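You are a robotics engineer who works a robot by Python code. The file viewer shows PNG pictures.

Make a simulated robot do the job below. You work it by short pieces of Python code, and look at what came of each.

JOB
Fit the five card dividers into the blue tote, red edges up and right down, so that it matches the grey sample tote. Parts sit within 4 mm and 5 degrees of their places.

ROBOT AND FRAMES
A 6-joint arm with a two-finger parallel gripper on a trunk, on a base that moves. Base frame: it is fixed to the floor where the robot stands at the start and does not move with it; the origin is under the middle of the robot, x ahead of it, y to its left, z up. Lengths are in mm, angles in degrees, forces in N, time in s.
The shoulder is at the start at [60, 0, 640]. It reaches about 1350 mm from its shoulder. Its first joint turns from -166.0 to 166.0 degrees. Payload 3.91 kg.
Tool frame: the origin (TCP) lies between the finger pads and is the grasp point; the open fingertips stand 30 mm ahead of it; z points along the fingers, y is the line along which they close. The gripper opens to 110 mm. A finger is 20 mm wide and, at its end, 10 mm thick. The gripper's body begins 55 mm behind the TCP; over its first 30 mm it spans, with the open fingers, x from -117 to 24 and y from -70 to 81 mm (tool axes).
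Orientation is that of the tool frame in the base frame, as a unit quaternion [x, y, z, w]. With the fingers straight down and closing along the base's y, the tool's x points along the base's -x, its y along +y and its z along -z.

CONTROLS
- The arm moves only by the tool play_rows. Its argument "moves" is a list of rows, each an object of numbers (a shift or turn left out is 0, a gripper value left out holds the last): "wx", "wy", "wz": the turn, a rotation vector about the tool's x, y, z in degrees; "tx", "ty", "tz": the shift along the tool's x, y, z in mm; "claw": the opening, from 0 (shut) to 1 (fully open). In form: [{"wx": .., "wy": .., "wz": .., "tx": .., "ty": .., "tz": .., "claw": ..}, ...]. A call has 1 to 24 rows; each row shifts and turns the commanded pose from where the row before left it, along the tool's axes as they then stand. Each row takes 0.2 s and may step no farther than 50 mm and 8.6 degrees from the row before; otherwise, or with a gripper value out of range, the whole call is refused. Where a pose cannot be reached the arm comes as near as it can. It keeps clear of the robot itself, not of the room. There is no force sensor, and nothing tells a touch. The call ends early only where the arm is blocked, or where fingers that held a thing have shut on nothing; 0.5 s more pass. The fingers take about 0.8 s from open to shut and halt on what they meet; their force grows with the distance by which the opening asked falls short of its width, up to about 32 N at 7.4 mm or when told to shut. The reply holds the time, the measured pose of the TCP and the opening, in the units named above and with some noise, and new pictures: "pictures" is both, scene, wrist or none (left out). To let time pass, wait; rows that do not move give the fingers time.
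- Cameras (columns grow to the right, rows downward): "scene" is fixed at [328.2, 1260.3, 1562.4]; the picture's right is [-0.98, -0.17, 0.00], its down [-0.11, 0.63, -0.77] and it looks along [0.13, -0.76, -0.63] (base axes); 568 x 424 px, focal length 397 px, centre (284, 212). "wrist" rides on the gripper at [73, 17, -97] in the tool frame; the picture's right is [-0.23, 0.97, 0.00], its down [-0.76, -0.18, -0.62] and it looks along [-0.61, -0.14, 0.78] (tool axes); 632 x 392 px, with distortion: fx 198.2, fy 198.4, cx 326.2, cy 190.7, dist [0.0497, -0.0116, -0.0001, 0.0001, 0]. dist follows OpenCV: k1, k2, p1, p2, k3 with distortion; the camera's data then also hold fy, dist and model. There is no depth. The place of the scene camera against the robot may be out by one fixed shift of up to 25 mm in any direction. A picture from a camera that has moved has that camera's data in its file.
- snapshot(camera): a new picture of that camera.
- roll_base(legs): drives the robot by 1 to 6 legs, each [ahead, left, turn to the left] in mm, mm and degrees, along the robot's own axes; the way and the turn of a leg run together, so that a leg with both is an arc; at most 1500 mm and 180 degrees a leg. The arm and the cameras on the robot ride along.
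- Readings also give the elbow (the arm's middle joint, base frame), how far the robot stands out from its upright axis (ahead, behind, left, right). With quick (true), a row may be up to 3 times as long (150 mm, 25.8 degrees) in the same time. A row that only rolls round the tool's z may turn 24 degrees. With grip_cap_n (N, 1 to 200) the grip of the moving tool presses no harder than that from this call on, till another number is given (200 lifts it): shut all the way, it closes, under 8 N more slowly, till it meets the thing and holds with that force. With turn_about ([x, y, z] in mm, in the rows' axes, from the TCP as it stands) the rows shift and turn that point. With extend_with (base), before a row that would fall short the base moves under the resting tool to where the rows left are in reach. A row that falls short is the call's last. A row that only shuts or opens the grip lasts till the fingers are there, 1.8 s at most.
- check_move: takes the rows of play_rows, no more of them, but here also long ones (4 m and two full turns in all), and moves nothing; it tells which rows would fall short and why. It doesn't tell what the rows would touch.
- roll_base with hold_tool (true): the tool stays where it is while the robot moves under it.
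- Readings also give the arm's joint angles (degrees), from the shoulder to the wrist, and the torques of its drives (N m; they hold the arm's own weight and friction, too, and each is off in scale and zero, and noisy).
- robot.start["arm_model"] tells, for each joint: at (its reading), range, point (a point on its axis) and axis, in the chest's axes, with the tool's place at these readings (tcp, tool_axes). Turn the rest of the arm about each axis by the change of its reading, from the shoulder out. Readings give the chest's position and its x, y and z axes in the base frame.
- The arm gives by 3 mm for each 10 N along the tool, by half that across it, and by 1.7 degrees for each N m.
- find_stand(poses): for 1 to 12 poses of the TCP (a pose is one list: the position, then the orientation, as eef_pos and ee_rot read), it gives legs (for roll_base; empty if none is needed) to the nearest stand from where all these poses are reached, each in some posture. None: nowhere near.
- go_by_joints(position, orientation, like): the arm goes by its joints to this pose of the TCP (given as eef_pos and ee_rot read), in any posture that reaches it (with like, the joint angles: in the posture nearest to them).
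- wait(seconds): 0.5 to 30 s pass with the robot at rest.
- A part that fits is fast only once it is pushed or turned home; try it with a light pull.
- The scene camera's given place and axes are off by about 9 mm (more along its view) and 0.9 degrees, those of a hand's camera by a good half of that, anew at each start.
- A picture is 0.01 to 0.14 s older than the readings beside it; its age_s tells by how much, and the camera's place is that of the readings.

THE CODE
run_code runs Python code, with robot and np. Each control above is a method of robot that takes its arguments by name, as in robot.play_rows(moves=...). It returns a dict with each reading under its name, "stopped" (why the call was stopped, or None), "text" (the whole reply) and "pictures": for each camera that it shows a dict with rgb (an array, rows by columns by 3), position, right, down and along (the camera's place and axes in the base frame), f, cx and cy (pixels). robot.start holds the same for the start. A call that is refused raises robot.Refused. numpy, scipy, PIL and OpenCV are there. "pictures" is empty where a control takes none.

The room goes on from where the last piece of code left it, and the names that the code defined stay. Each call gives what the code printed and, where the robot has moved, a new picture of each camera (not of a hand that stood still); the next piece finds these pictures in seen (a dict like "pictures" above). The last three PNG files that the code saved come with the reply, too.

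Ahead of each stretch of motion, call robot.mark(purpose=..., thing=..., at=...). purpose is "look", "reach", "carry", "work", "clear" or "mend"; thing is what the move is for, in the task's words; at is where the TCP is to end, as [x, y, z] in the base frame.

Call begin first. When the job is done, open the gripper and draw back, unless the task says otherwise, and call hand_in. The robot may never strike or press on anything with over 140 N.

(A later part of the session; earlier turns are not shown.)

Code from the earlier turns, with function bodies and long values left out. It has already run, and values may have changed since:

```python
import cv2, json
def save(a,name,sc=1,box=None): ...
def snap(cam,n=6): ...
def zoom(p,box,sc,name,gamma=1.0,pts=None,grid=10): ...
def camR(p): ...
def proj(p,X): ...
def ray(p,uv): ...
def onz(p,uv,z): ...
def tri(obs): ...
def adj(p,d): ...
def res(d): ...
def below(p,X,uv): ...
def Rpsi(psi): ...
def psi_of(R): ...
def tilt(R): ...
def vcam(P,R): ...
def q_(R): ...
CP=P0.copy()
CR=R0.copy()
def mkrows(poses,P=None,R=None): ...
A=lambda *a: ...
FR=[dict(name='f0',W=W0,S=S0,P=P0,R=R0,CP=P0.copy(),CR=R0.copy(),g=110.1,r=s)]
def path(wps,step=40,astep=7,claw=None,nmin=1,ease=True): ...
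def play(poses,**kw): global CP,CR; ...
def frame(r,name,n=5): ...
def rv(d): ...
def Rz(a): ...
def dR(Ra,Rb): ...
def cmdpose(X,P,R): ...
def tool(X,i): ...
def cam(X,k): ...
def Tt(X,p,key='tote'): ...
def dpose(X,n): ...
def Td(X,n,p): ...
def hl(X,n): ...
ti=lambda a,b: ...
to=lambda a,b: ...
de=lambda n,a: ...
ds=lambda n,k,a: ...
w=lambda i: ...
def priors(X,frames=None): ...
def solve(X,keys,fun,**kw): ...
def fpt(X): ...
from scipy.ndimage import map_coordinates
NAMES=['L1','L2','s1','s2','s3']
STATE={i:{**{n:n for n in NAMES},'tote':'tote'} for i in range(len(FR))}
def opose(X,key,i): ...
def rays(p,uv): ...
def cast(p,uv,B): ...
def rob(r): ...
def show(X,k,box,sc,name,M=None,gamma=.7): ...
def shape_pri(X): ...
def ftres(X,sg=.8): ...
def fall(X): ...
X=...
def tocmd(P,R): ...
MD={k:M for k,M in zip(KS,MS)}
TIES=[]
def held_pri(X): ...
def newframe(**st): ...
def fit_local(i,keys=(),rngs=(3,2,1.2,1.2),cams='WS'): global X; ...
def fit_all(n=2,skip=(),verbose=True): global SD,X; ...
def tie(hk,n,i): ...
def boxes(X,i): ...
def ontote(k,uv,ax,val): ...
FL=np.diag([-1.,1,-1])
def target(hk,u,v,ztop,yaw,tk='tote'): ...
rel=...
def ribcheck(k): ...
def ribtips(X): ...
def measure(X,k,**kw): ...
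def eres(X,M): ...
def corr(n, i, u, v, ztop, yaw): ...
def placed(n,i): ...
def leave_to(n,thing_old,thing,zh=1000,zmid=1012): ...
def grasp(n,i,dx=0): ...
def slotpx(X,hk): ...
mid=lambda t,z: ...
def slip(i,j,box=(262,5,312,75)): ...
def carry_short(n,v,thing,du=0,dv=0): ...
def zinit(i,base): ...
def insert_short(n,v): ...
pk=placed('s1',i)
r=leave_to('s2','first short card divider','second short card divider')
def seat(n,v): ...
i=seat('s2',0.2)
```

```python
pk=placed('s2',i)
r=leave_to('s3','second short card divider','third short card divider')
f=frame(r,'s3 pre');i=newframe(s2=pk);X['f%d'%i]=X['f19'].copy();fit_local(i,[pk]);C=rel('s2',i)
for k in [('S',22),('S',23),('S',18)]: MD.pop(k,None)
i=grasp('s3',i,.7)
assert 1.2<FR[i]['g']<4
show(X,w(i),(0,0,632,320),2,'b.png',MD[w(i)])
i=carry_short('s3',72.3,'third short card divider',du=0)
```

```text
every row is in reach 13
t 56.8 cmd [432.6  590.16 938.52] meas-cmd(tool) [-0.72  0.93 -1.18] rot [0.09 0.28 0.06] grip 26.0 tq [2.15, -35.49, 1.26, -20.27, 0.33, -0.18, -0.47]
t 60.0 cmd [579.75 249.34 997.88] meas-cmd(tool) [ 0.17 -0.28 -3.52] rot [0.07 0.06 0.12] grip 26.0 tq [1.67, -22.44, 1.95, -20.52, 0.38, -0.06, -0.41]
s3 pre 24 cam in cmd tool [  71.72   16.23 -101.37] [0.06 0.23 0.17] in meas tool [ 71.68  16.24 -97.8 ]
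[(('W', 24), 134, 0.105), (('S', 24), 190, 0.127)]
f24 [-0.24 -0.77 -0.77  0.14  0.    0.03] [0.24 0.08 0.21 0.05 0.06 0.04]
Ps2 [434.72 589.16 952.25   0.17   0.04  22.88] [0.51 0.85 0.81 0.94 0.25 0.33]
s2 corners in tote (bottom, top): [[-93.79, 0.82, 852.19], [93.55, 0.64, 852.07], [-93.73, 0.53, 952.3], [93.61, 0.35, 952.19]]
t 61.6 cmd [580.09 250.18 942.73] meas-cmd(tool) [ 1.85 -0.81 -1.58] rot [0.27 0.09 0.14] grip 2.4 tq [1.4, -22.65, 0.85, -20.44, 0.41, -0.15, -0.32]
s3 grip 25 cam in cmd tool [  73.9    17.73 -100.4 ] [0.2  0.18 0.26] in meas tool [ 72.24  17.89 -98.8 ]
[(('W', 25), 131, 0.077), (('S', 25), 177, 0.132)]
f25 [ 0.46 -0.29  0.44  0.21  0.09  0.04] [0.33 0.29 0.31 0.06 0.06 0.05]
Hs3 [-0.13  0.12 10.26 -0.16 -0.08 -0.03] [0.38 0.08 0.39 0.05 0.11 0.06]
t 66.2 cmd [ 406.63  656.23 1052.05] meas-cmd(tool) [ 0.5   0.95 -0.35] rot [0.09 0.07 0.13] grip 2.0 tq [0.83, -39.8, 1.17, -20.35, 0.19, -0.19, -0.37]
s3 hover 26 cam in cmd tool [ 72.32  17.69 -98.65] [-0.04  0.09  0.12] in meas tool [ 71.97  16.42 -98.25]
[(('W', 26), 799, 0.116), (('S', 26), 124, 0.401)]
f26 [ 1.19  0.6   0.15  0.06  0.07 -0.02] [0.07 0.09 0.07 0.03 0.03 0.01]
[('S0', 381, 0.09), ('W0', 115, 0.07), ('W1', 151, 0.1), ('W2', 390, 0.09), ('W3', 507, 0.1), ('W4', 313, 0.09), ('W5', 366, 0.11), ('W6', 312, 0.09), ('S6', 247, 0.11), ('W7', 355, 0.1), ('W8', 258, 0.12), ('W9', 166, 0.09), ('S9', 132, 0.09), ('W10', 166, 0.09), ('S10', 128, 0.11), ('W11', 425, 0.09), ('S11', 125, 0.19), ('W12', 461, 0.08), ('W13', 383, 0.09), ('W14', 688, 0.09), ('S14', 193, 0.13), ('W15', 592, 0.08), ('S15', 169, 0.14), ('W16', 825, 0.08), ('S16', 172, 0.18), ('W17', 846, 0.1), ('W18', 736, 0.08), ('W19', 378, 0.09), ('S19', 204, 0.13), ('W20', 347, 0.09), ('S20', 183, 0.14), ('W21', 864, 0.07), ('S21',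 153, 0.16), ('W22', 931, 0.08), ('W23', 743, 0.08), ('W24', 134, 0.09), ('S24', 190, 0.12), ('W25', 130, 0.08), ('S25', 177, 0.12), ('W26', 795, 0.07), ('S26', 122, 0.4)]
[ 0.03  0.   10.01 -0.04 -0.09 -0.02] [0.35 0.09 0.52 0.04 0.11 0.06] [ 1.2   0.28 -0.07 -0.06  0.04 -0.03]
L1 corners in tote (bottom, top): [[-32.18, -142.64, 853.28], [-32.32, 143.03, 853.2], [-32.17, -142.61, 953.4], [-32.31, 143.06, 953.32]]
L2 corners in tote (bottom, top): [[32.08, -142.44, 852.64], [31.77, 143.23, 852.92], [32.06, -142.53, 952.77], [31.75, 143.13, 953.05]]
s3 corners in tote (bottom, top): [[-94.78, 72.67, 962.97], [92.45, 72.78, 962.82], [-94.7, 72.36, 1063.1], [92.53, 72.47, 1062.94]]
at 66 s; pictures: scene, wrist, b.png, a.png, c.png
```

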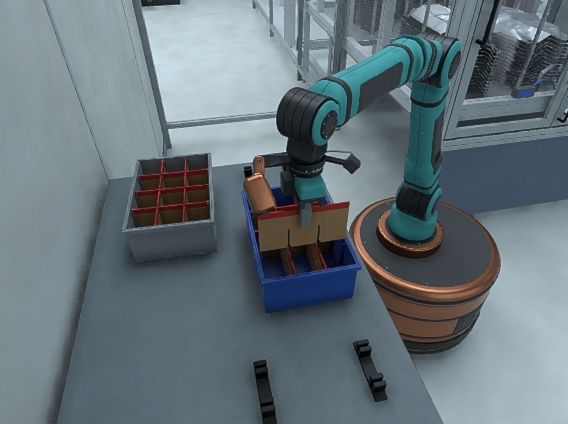

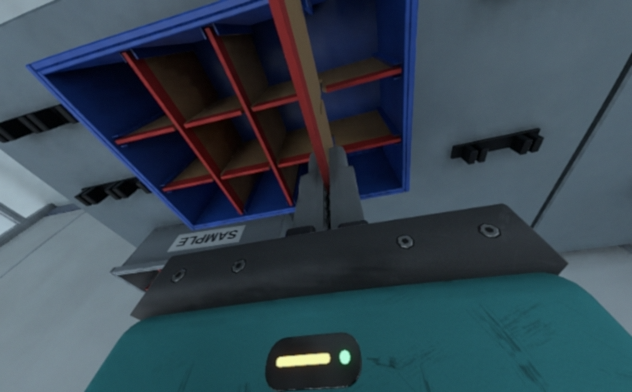

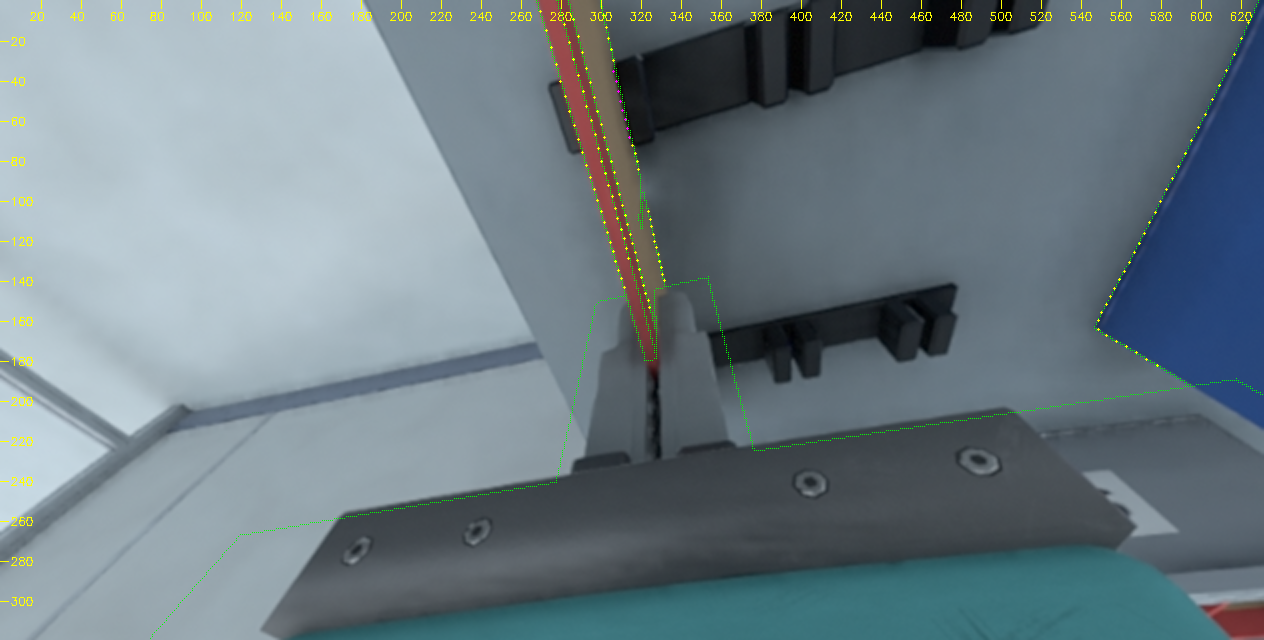

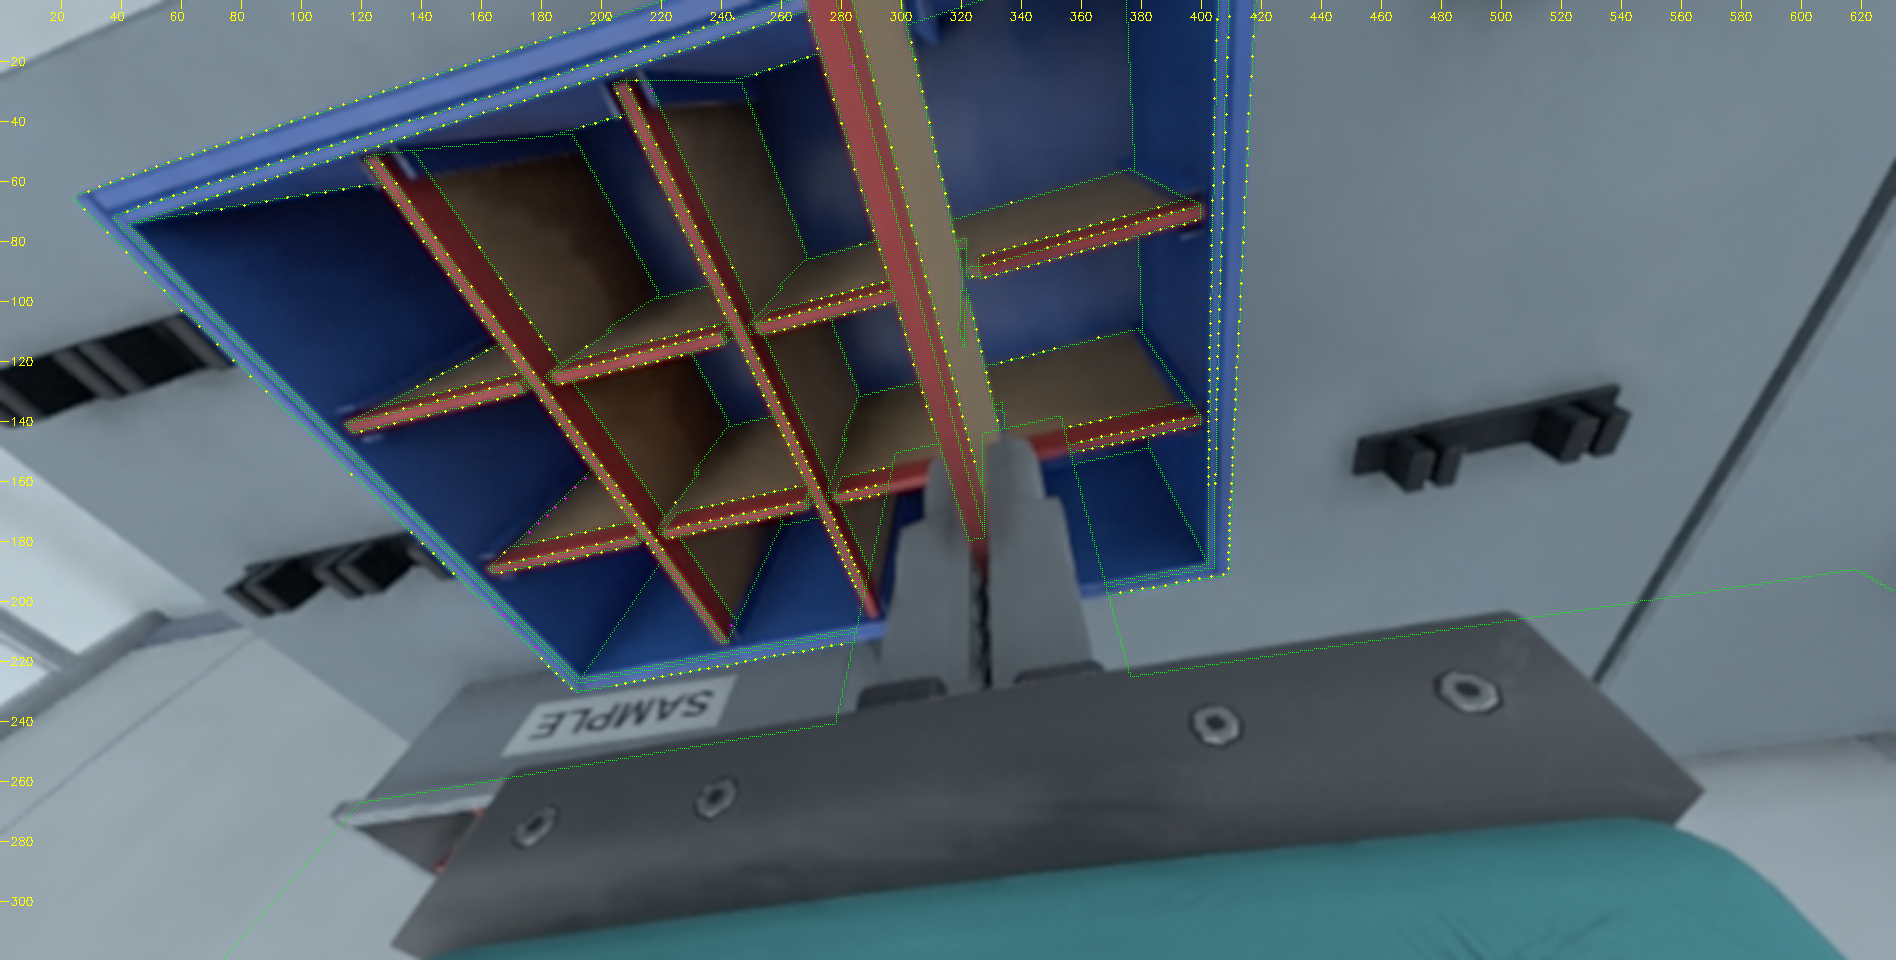

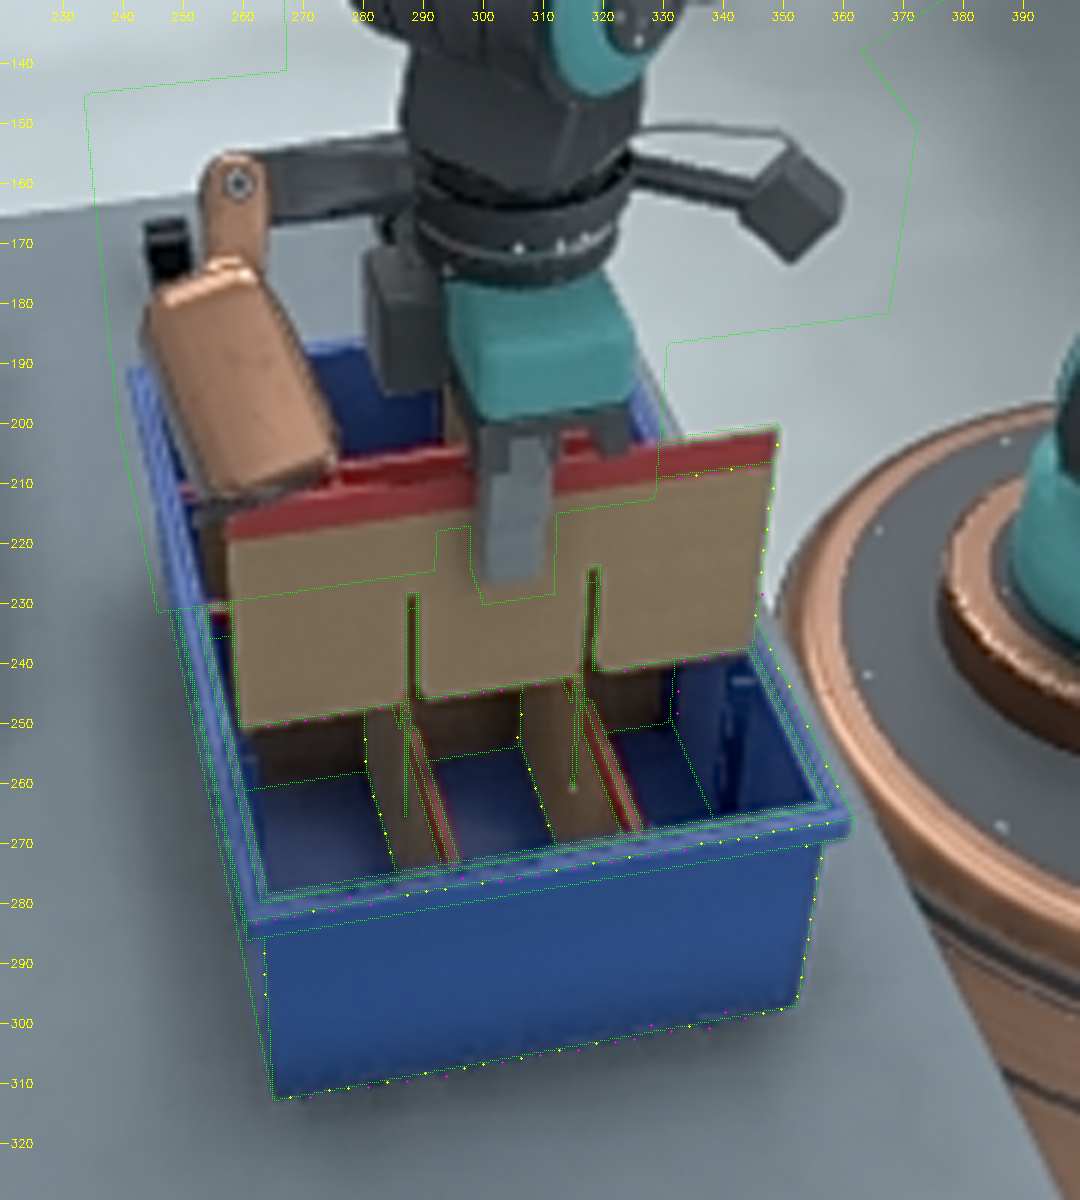

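```python
for n,i in(('s1',16),('s2',21),('s3',26)):
    p=cam(X,('S',i));img=p['rgbf'];lum=img@A(.299,.587,.114);P,R=opose(X,'H'+n,i);out=[]
    ts=np.arange(-6,6.01,.1)
    for u in(-32,32):
        pr=np.mean([map_coordinates(lum,proj(p,P+np.c_[u+ts,0*ts,0*ts+z]@R.T)[:,::-1].T,order=3) for z in np.arange(-88,-58,2)],0);d=np.clip(min(pr[0],pr[-1])-5-pr,0,None);out.append((d@ts)/d.sum())
    Pt,Rt=tool(X,i);Rt=Rt@FL;ts=np.arange(-20,20.01,.1);b=img[...,2]-img[...,0]
    pr=np.mean([map_coordinates(b,proj(p,Pt+np.c_[ts,0*ts+6.5,0*ts+z]@Rt.T)[:,::-1].T,order=3) for z in np.arange(-22,-11,2)],0);d=np.clip((pr-pr.min())/(pr.max()-pr.min())-.3,0,.4)
    print(n,np.round(out,2),'finger',round((d@ts)/d.sum(),2))
for i in(6,14,21,26):
    a=[(FR[k]['S']['rgbf'][140:270,110:222]@A(.3,.59,.11)).astype(np.float32) for k in(0,i)];print(i,cv2.findTransformECC(a[0],a[1],np.eye(2,3,dtype=np.float32),cv2.MOTION_TRANSLATION)[1][:,2])
```

```text
s1 [-0.37 -0.26] finger -0.6
s2 [-0.19 -0.22] finger -0.36
s3 [-0.66 -0.3 ] finger -0.44
6 [-0.09 -0.01]
14 [-0.04  0.  ]
21 [-0.06 -0.  ]
26 [-0.09  0.  ]
at 66 s; pictures: none, as the robot has not moved
```

```python
n='s3';v=72.4;i0=26
P1,R1=corr(n,i0,0,v+.3,1060,0);P2,R2=corr(n,i0,0,v+.3,1036,0);print(Rz(23).T@(P1-CP),dR(CR,R1))
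r=play([(P1,R1,None)]+[(P1+(P2-P1)*t,R2,None) for t in(.13,.33,.65,1)])
f=frame(r,n+' in mouth');i=newframe();X['f%d'%i]=X['f%d'%i0]*.5+A(0,-.3,-.7,0,0,0);d=zinit(i,0)
X['Htmp']=X['H'+n].copy();STATE[i][n]='Htmp';fit_local(i,['Htmp'],rngs=(3,2,1.2,1.2));dh=X.pop('Htmp')-X['H'+n];STATE[i][n]='H'+n;print('change in hand',dh)
fit_local(i,rngs=(1.2,));C=rel(n,i)
if -2.5<dh[2]<1 and abs(dh[4])<.7 and abs(C[2:,2].mean()-1036.5)<2 and d[2]>-3.5: i=seat(n,v)
else: print('HELD BACK');zoom(f['S'],(220,130,400,330),6,'c.png',.7)
```

```text
[ 1.1   0.26 -3.02] [ 0.18 -0.05  0.03]
t 67.6 cmd [ 407.55  656.98 1025.03] meas-cmd(tool) [ 0.87 -3.2  -0.88] rot [-0.06  0.    0.21] grip 2.0 tq [1.37, -39.22, 1.35, -20.95, 0.22, 0.09, -0.44]
s3 in mouth 27 cam in cmd tool [ 71.22  14.67 -98.59] [-0.18  0.14  0.22] in meas tool [ 70.42  17.71 -97.69]
reading offset [-0.37 -1.93 -0.24]
[(('W', 27), 889, 0.143), (('S', 27), 108, 0.266)]
f27 [ 0.74 -1.43 -0.84 -0.23 -0.01 -0.14] [0.05 0.06 0.05 0.02 0.03 0.01]
Htmp [ 0.87 -0.14  9.03  0.1  -0.06 -0.01] [0.5  0.09 0.45 0.05 0.35 0.07]
change in hand [ 0.84 -0.14 -0.98  0.14  0.03  0.01]
[(('W', 27), 893, 0.149), (('S', 27), 116, 0.341)]
f27 [ 0.74 -1.41 -0.83 -0.22 -0.01 -0.14] [0.05 0.06 0.05 0.02 0.03 0.01]
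s3 corners in tote (bottom, top): [[-93.07, 71.08, 936.55], [94.16, 71.44, 936.72], [-93.16, 70.8, 1036.67], [94.07, 71.16, 1036.85]]
[ -0.31   1.67 -87.06] [0.16 0.05 0.11]
t 69.7 cmd [406.61 658.4  937.97] meas-cmd(tool) [ 1.16 -1.44 -6.23] rot [ 0.03  0.14 -0.02] grip 2.0 tq [0.43, -33.64, 1.29, -15.91, 0.33, -0.12, -0.37]
s3 down 28 cam in cmd tool [  72.41   15.6  -102.25] [-0.28  0.19  0.09] in meas tool [ 71.47  17.02 -95.85]
reading offset [ 0.25 -0.16 -4.72]
[(('W', 28), 630, 0.104), (('S', 28), 85, 0.519)]
f28 [ 0.56 -0.95 -3.72 -0.07  0.15 -0.08] [0.02 0.03 0.03 0.02 0.03 0.01]
s3 corners in tote (bottom, top): [[-93.6, 72.78, 852.65], [93.62, 72.95, 852.28], [-93.41, 72.77, 952.77], [93.82, 72.94, 952.41]]
at 70 s; pictures: scene, wrist, c.png, a.png
```

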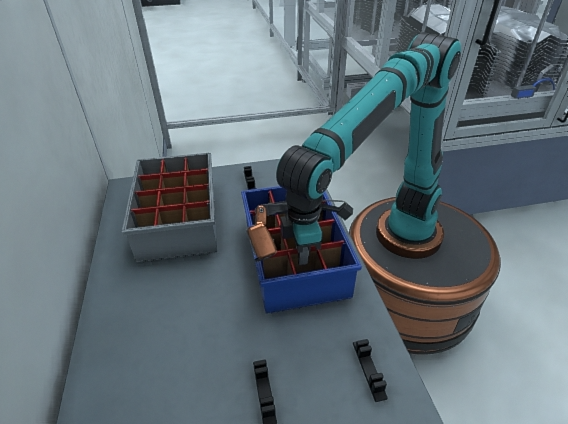

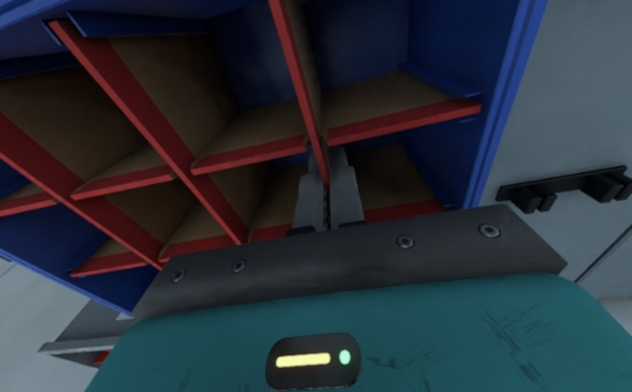

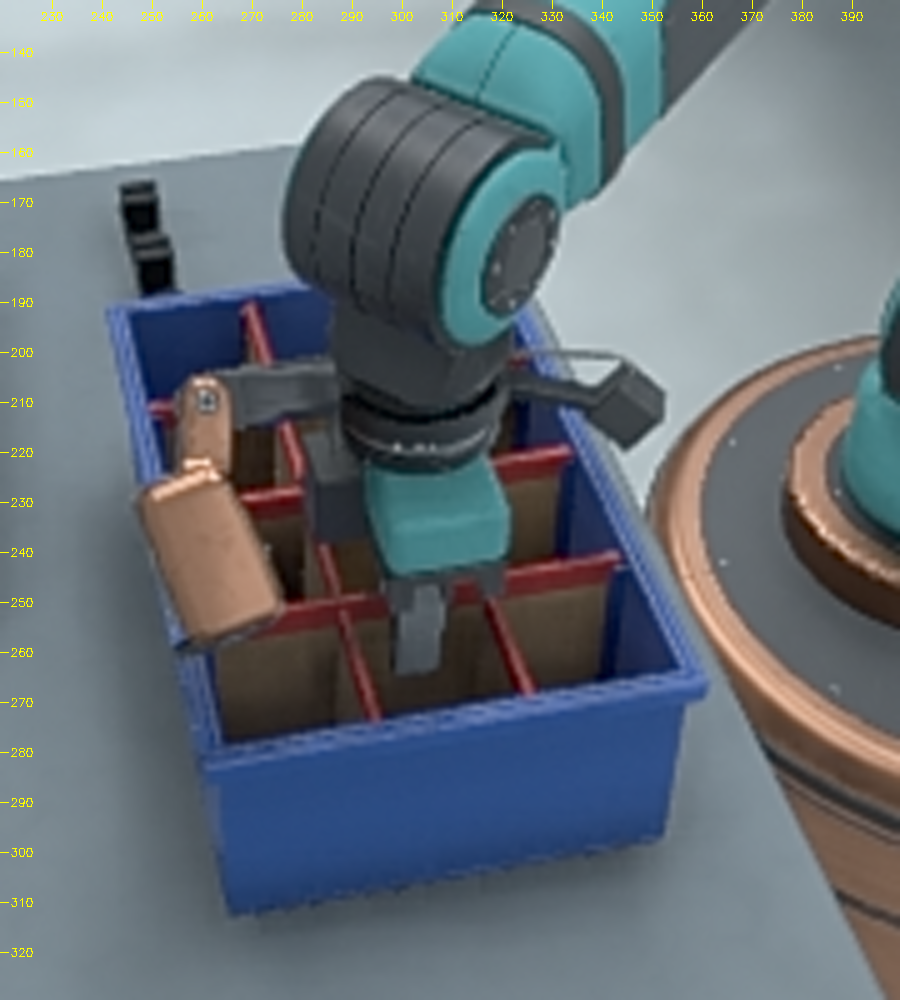

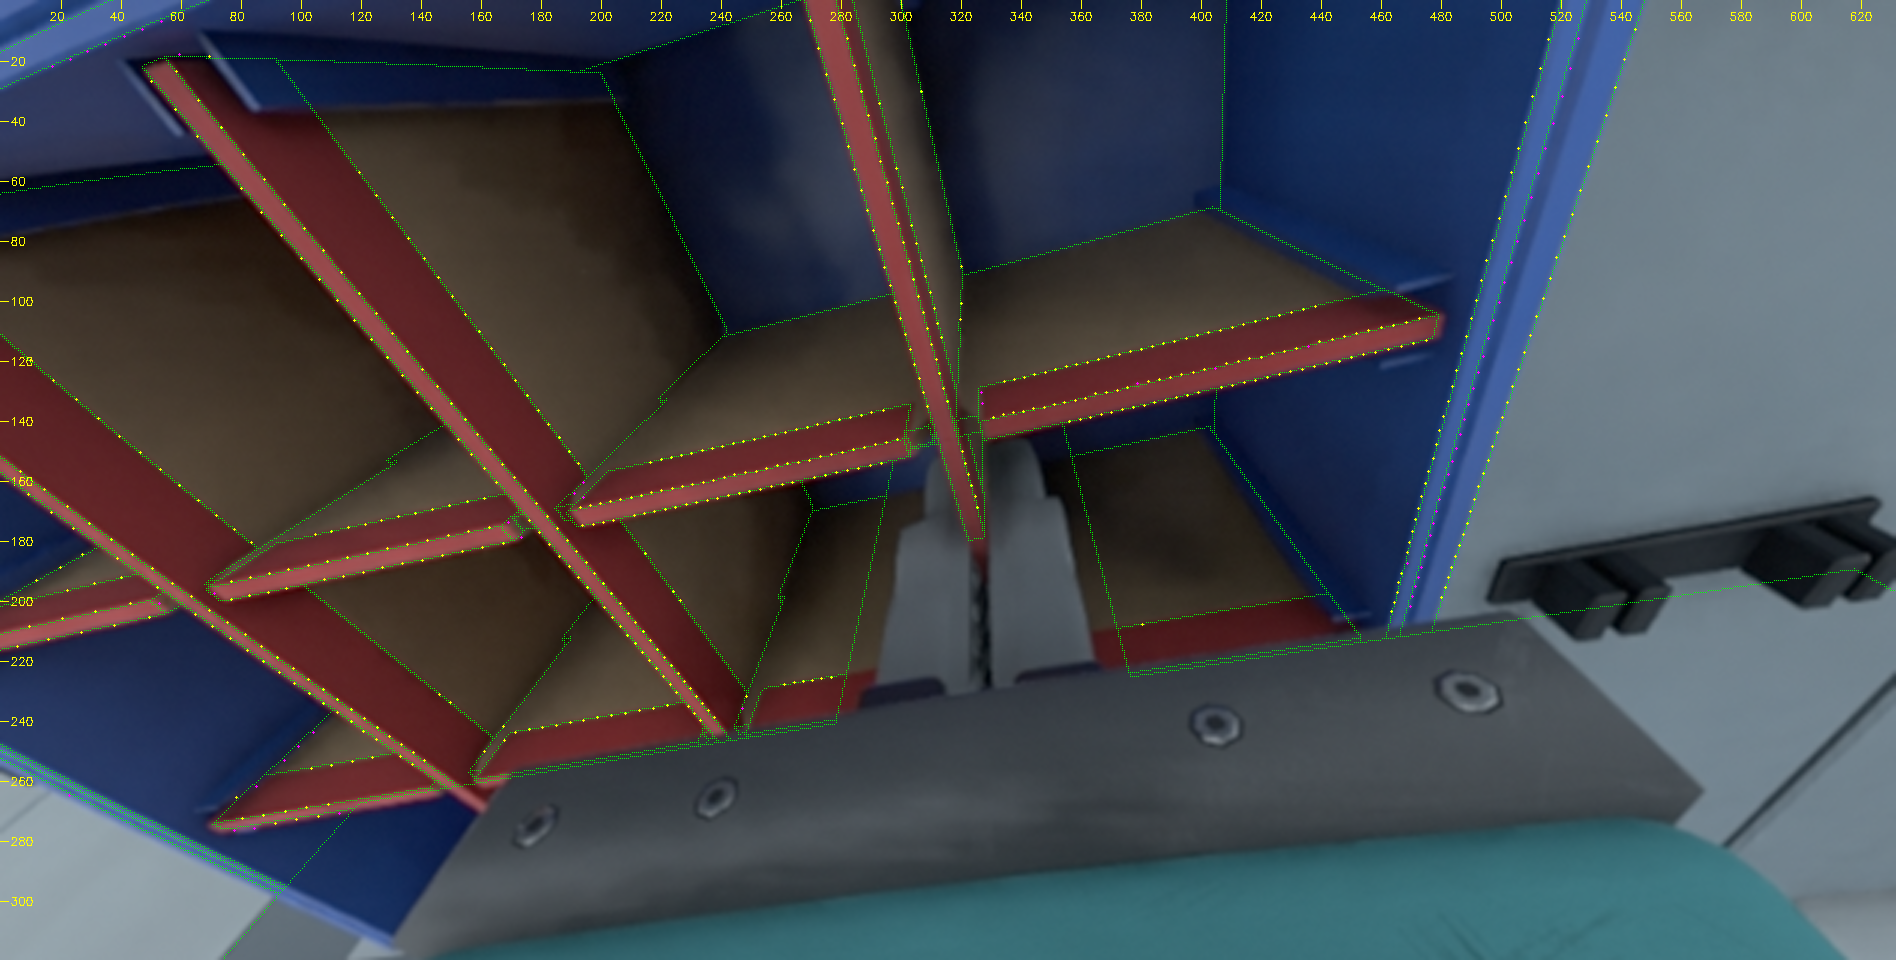

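```python
pk=placed('s3',i);p0=CP.copy()
robot.mark(purpose='clear',thing='third short card divider',at=[405,585,1140])
up=path([(A(p0[0],p0[1],1005),CR),(A(406,640,1070),CR),(A(405,585,1140),CR)],step=36)
r=play([(CP,CR,26/110)]+[(P,R,1.0 if P[2]>1065 else None) for P,R,_ in up])
f=frame(r,'final',8);i=newframe(s3=pk)
for n in NAMES: X['E'+n]=X['P'+n].copy();STATE[i][n]='E'+n
for n in NAMES: TIES.append(lambda X,n=n:(X['E'+n]-X['P'+n])/A(4,4,4,3,3,3))
fit_local(i,rngs=(3,2));fit_local(i,['E'+n for n in NAMES],rngs=(2,1.2,1.2))
for n in NAMES: C=rel(n,i)
print('floor',X['zt'],'rim',X['td'][2],'ribs',X['rib'])
zoom(f['W'],(180,0,500,230),5,'a.png',.6);zoom(f['S'],(115,130,375,320),6,'c.png',.7);show(X,w(i),(180,0,500,230),4,'b.png',MD[w(i)])
```

```text
t 72.3 cmd [ 405.  585. 1140.] meas-cmd(tool) [ 2.67 -2.44 -1.81] rot [0.03 0.14 0.21] grip 109.8 tq [1.7, -33.61, 1.22, -20.05, 0.17, -0.02, -0.34]
final 29 cam in cmd tool [ 73.77  15.19 -99.62] [-0.3   0.32  0.18] in meas tool [ 71.4   17.33 -97.65]
[(('W', 29), 453, 0.214), (('S', 29), 157, 0.245)]
f29 [ 1.24 -0.9  -0.62 -0.17  0.12 -0.05] [0.22 0.26 0.26 0.06 0.06 0.04]
[(('W', 29), 518, 0.099), (('S', 29), 160, 0.151)]
f29 [ 1.42 -1.06 -1.01 -0.19  0.09  0.  ] [0.19 0.26 0.15 0.06 0.06 0.02]
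EL1 [405.16 578.25 951.92  -1.09   0.69 112.7 ] [0.95 1.86 2.68 0.63 0.91 0.22]
EL2 [466.6  601.58 948.65  -1.47  -0.08 113.  ] [1.16 2.34 2.08 1.22 1.15 0.5 ]
Es1 [462.87 521.72 951.6   -0.75   0.05  22.86] [1.23 0.5  0.5  0.77 0.5  0.35]
Es2 [434.57 588.88 951.9   -0.05   0.05  22.82] [3.69 1.58 0.42 0.16 0.41 0.24]
Es3 [407.12 656.3  952.1   -0.15   0.04  22.96] [0.53 0.24 0.28 0.17 0.29 0.13]
L1 corners in tote (bottom, top): [[-30.37, -142.27, 853.55], [-29.16, 143.38, 850.1], [-32.28, -141.05, 953.65], [-31.07, 144.6, 950.2]]
L2 corners in tote (bottom, top): [[36.72, -143.37, 848.35], [36.4, 142.3, 848.77], [34.16, -143.52, 948.44], [33.84, 142.15, 948.86]]
s1 corners in tote (bottom, top): [[-94.25, -73.96, 851.57], [92.97, -74.21, 851.41], [-94.17, -72.66, 951.68], [93.06, -72.91, 951.52]]
s2 corners in tote (bottom, top): [[-94.14, 0.21, 851.86], [93.09, -0.18, 851.7], [-94.06, 0.3, 951.98], [93.17, -0.1, 951.83]]
s3 corners in tote (bottom, top): [[-93.14, 72.58, 852.05], [94.09, 72.67, 851.91], [-93.07, 72.84, 952.17], [94.16, 72.93, 952.03]]
floor [848.78 852.43] rim 956.6617080629992 ribs [  5.43 951.02  72.05  32.02]
at 72 s; pictures: scene, wrist, a.png, c.png, b.png
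```

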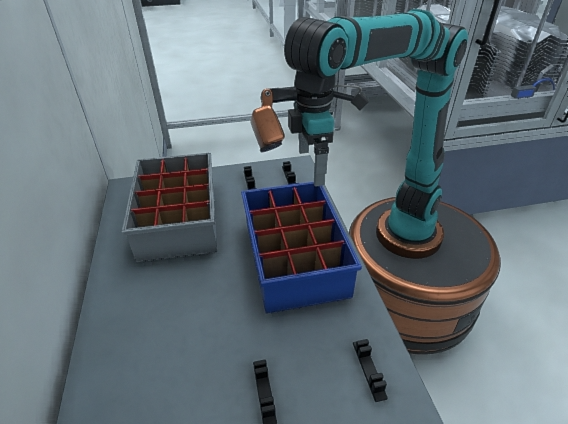

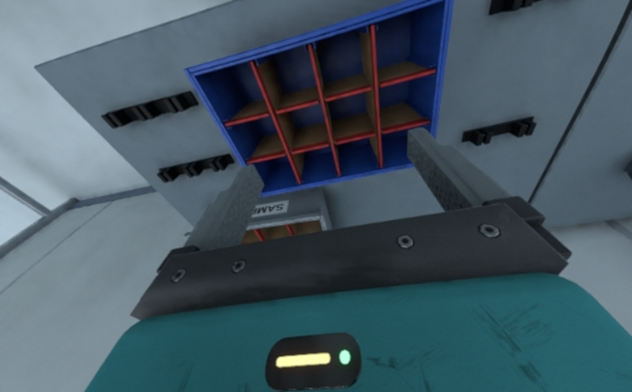

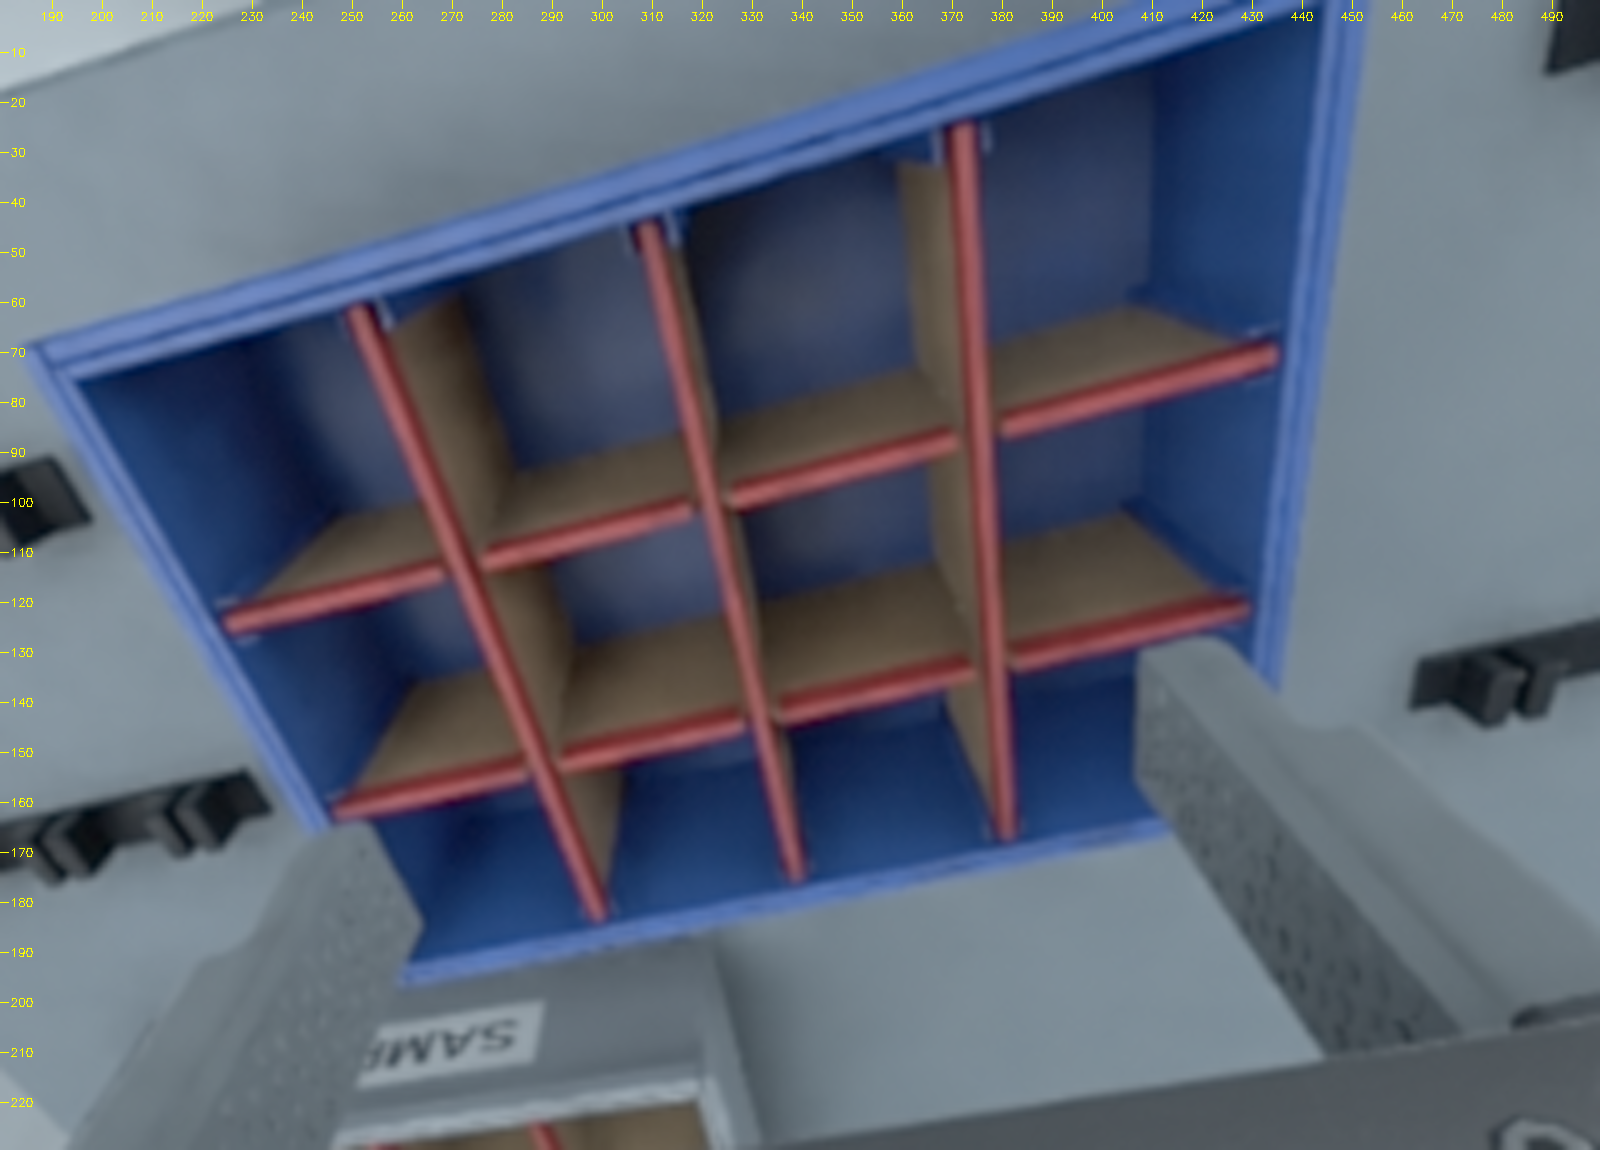

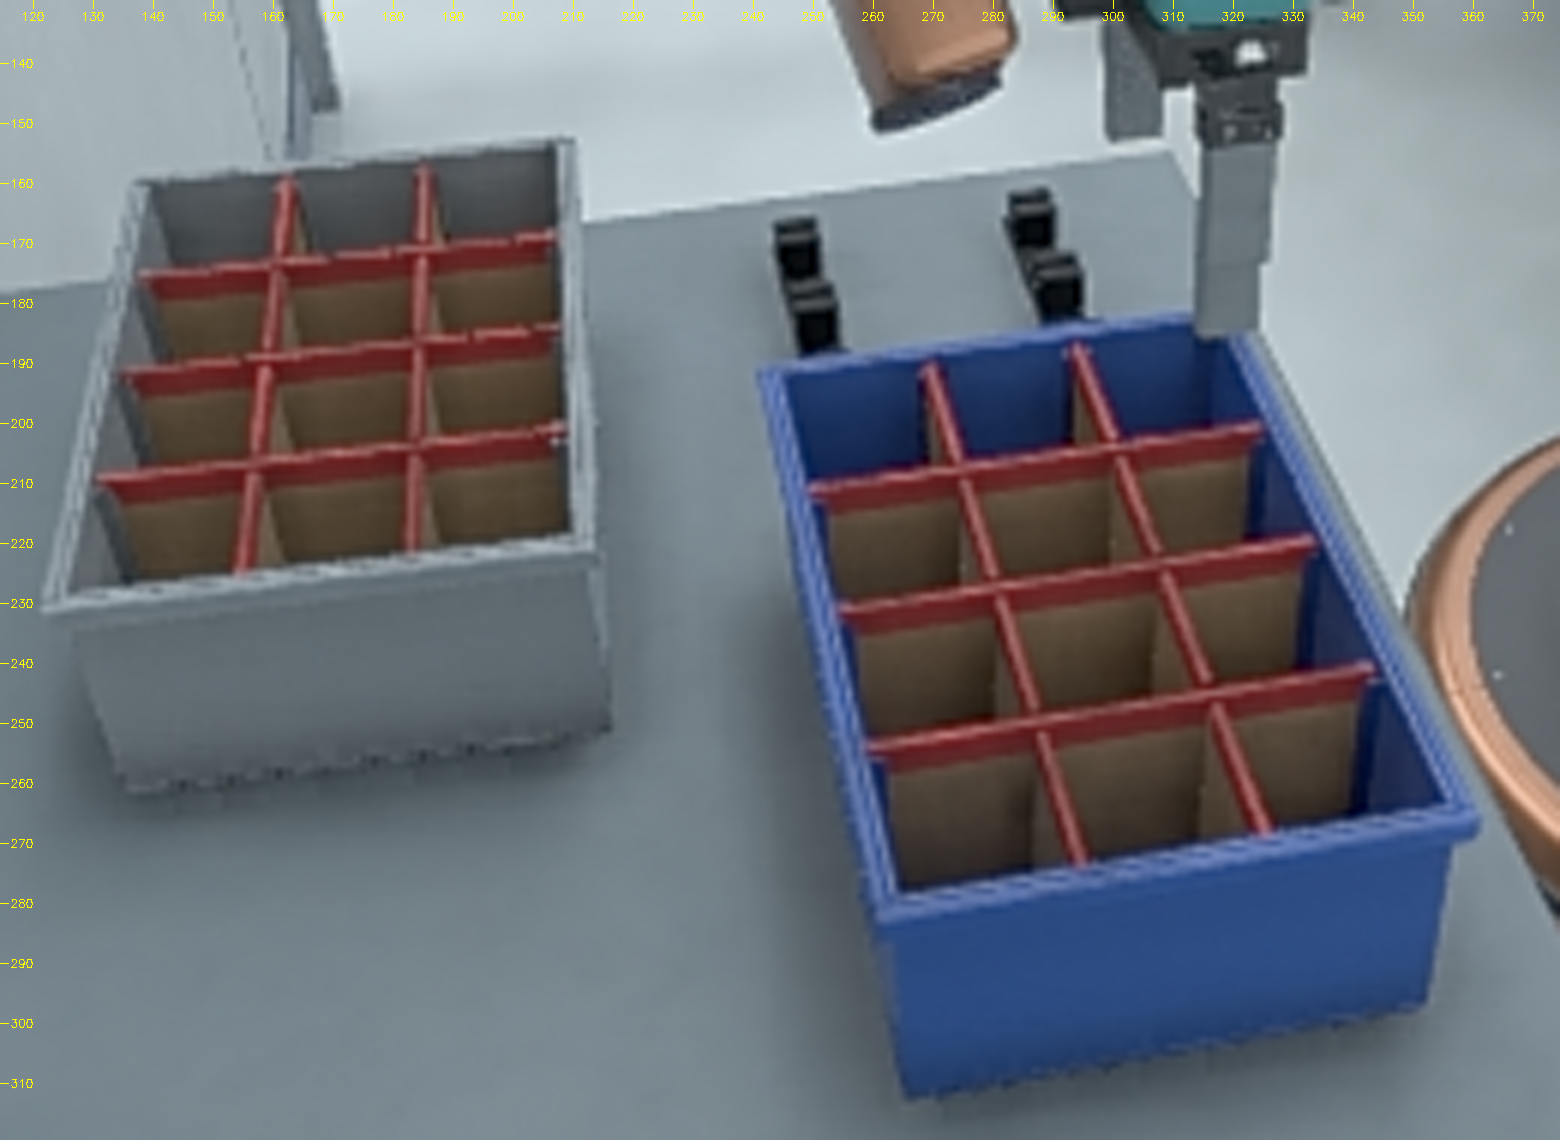

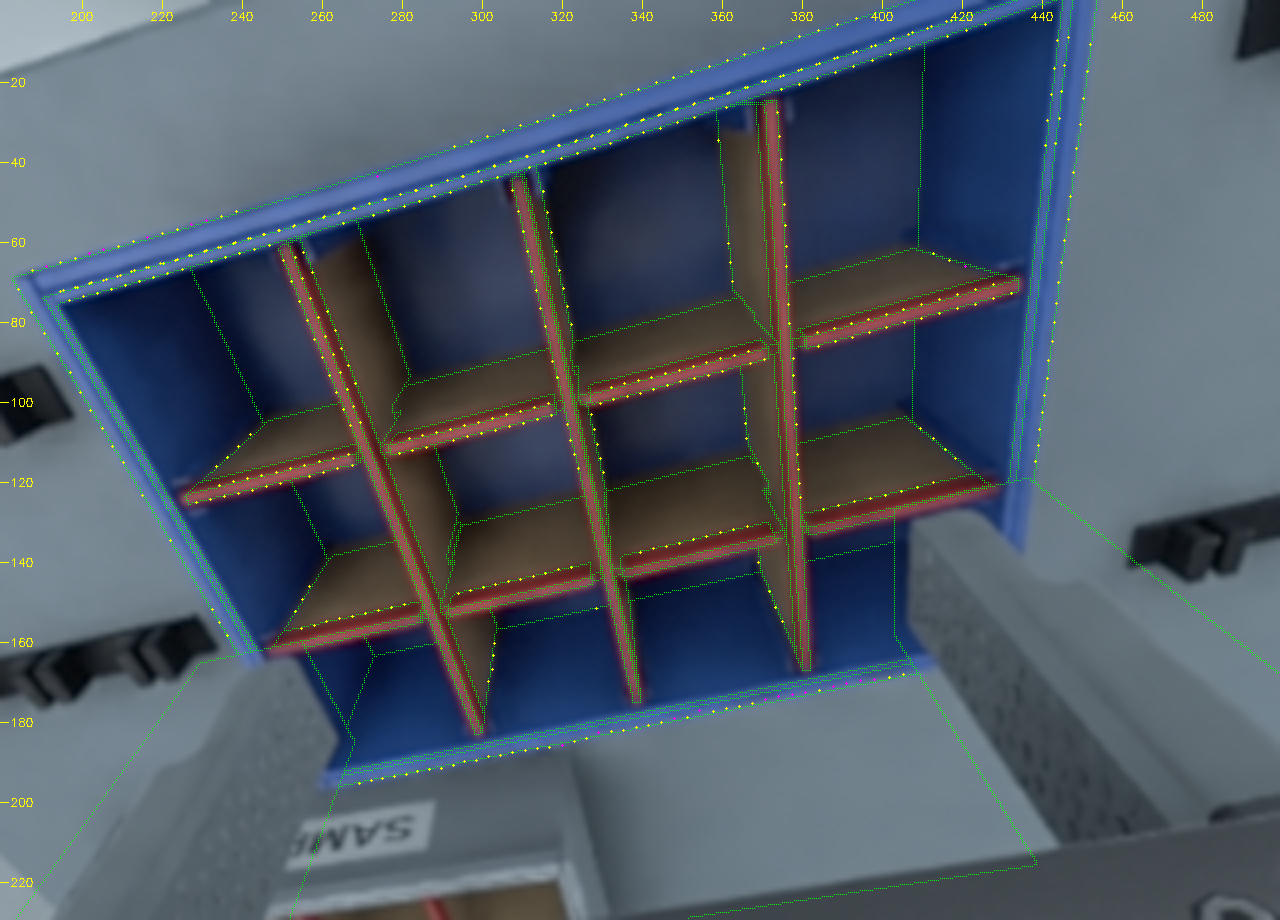

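Request:
hand_in()

```text
Handed in.
```

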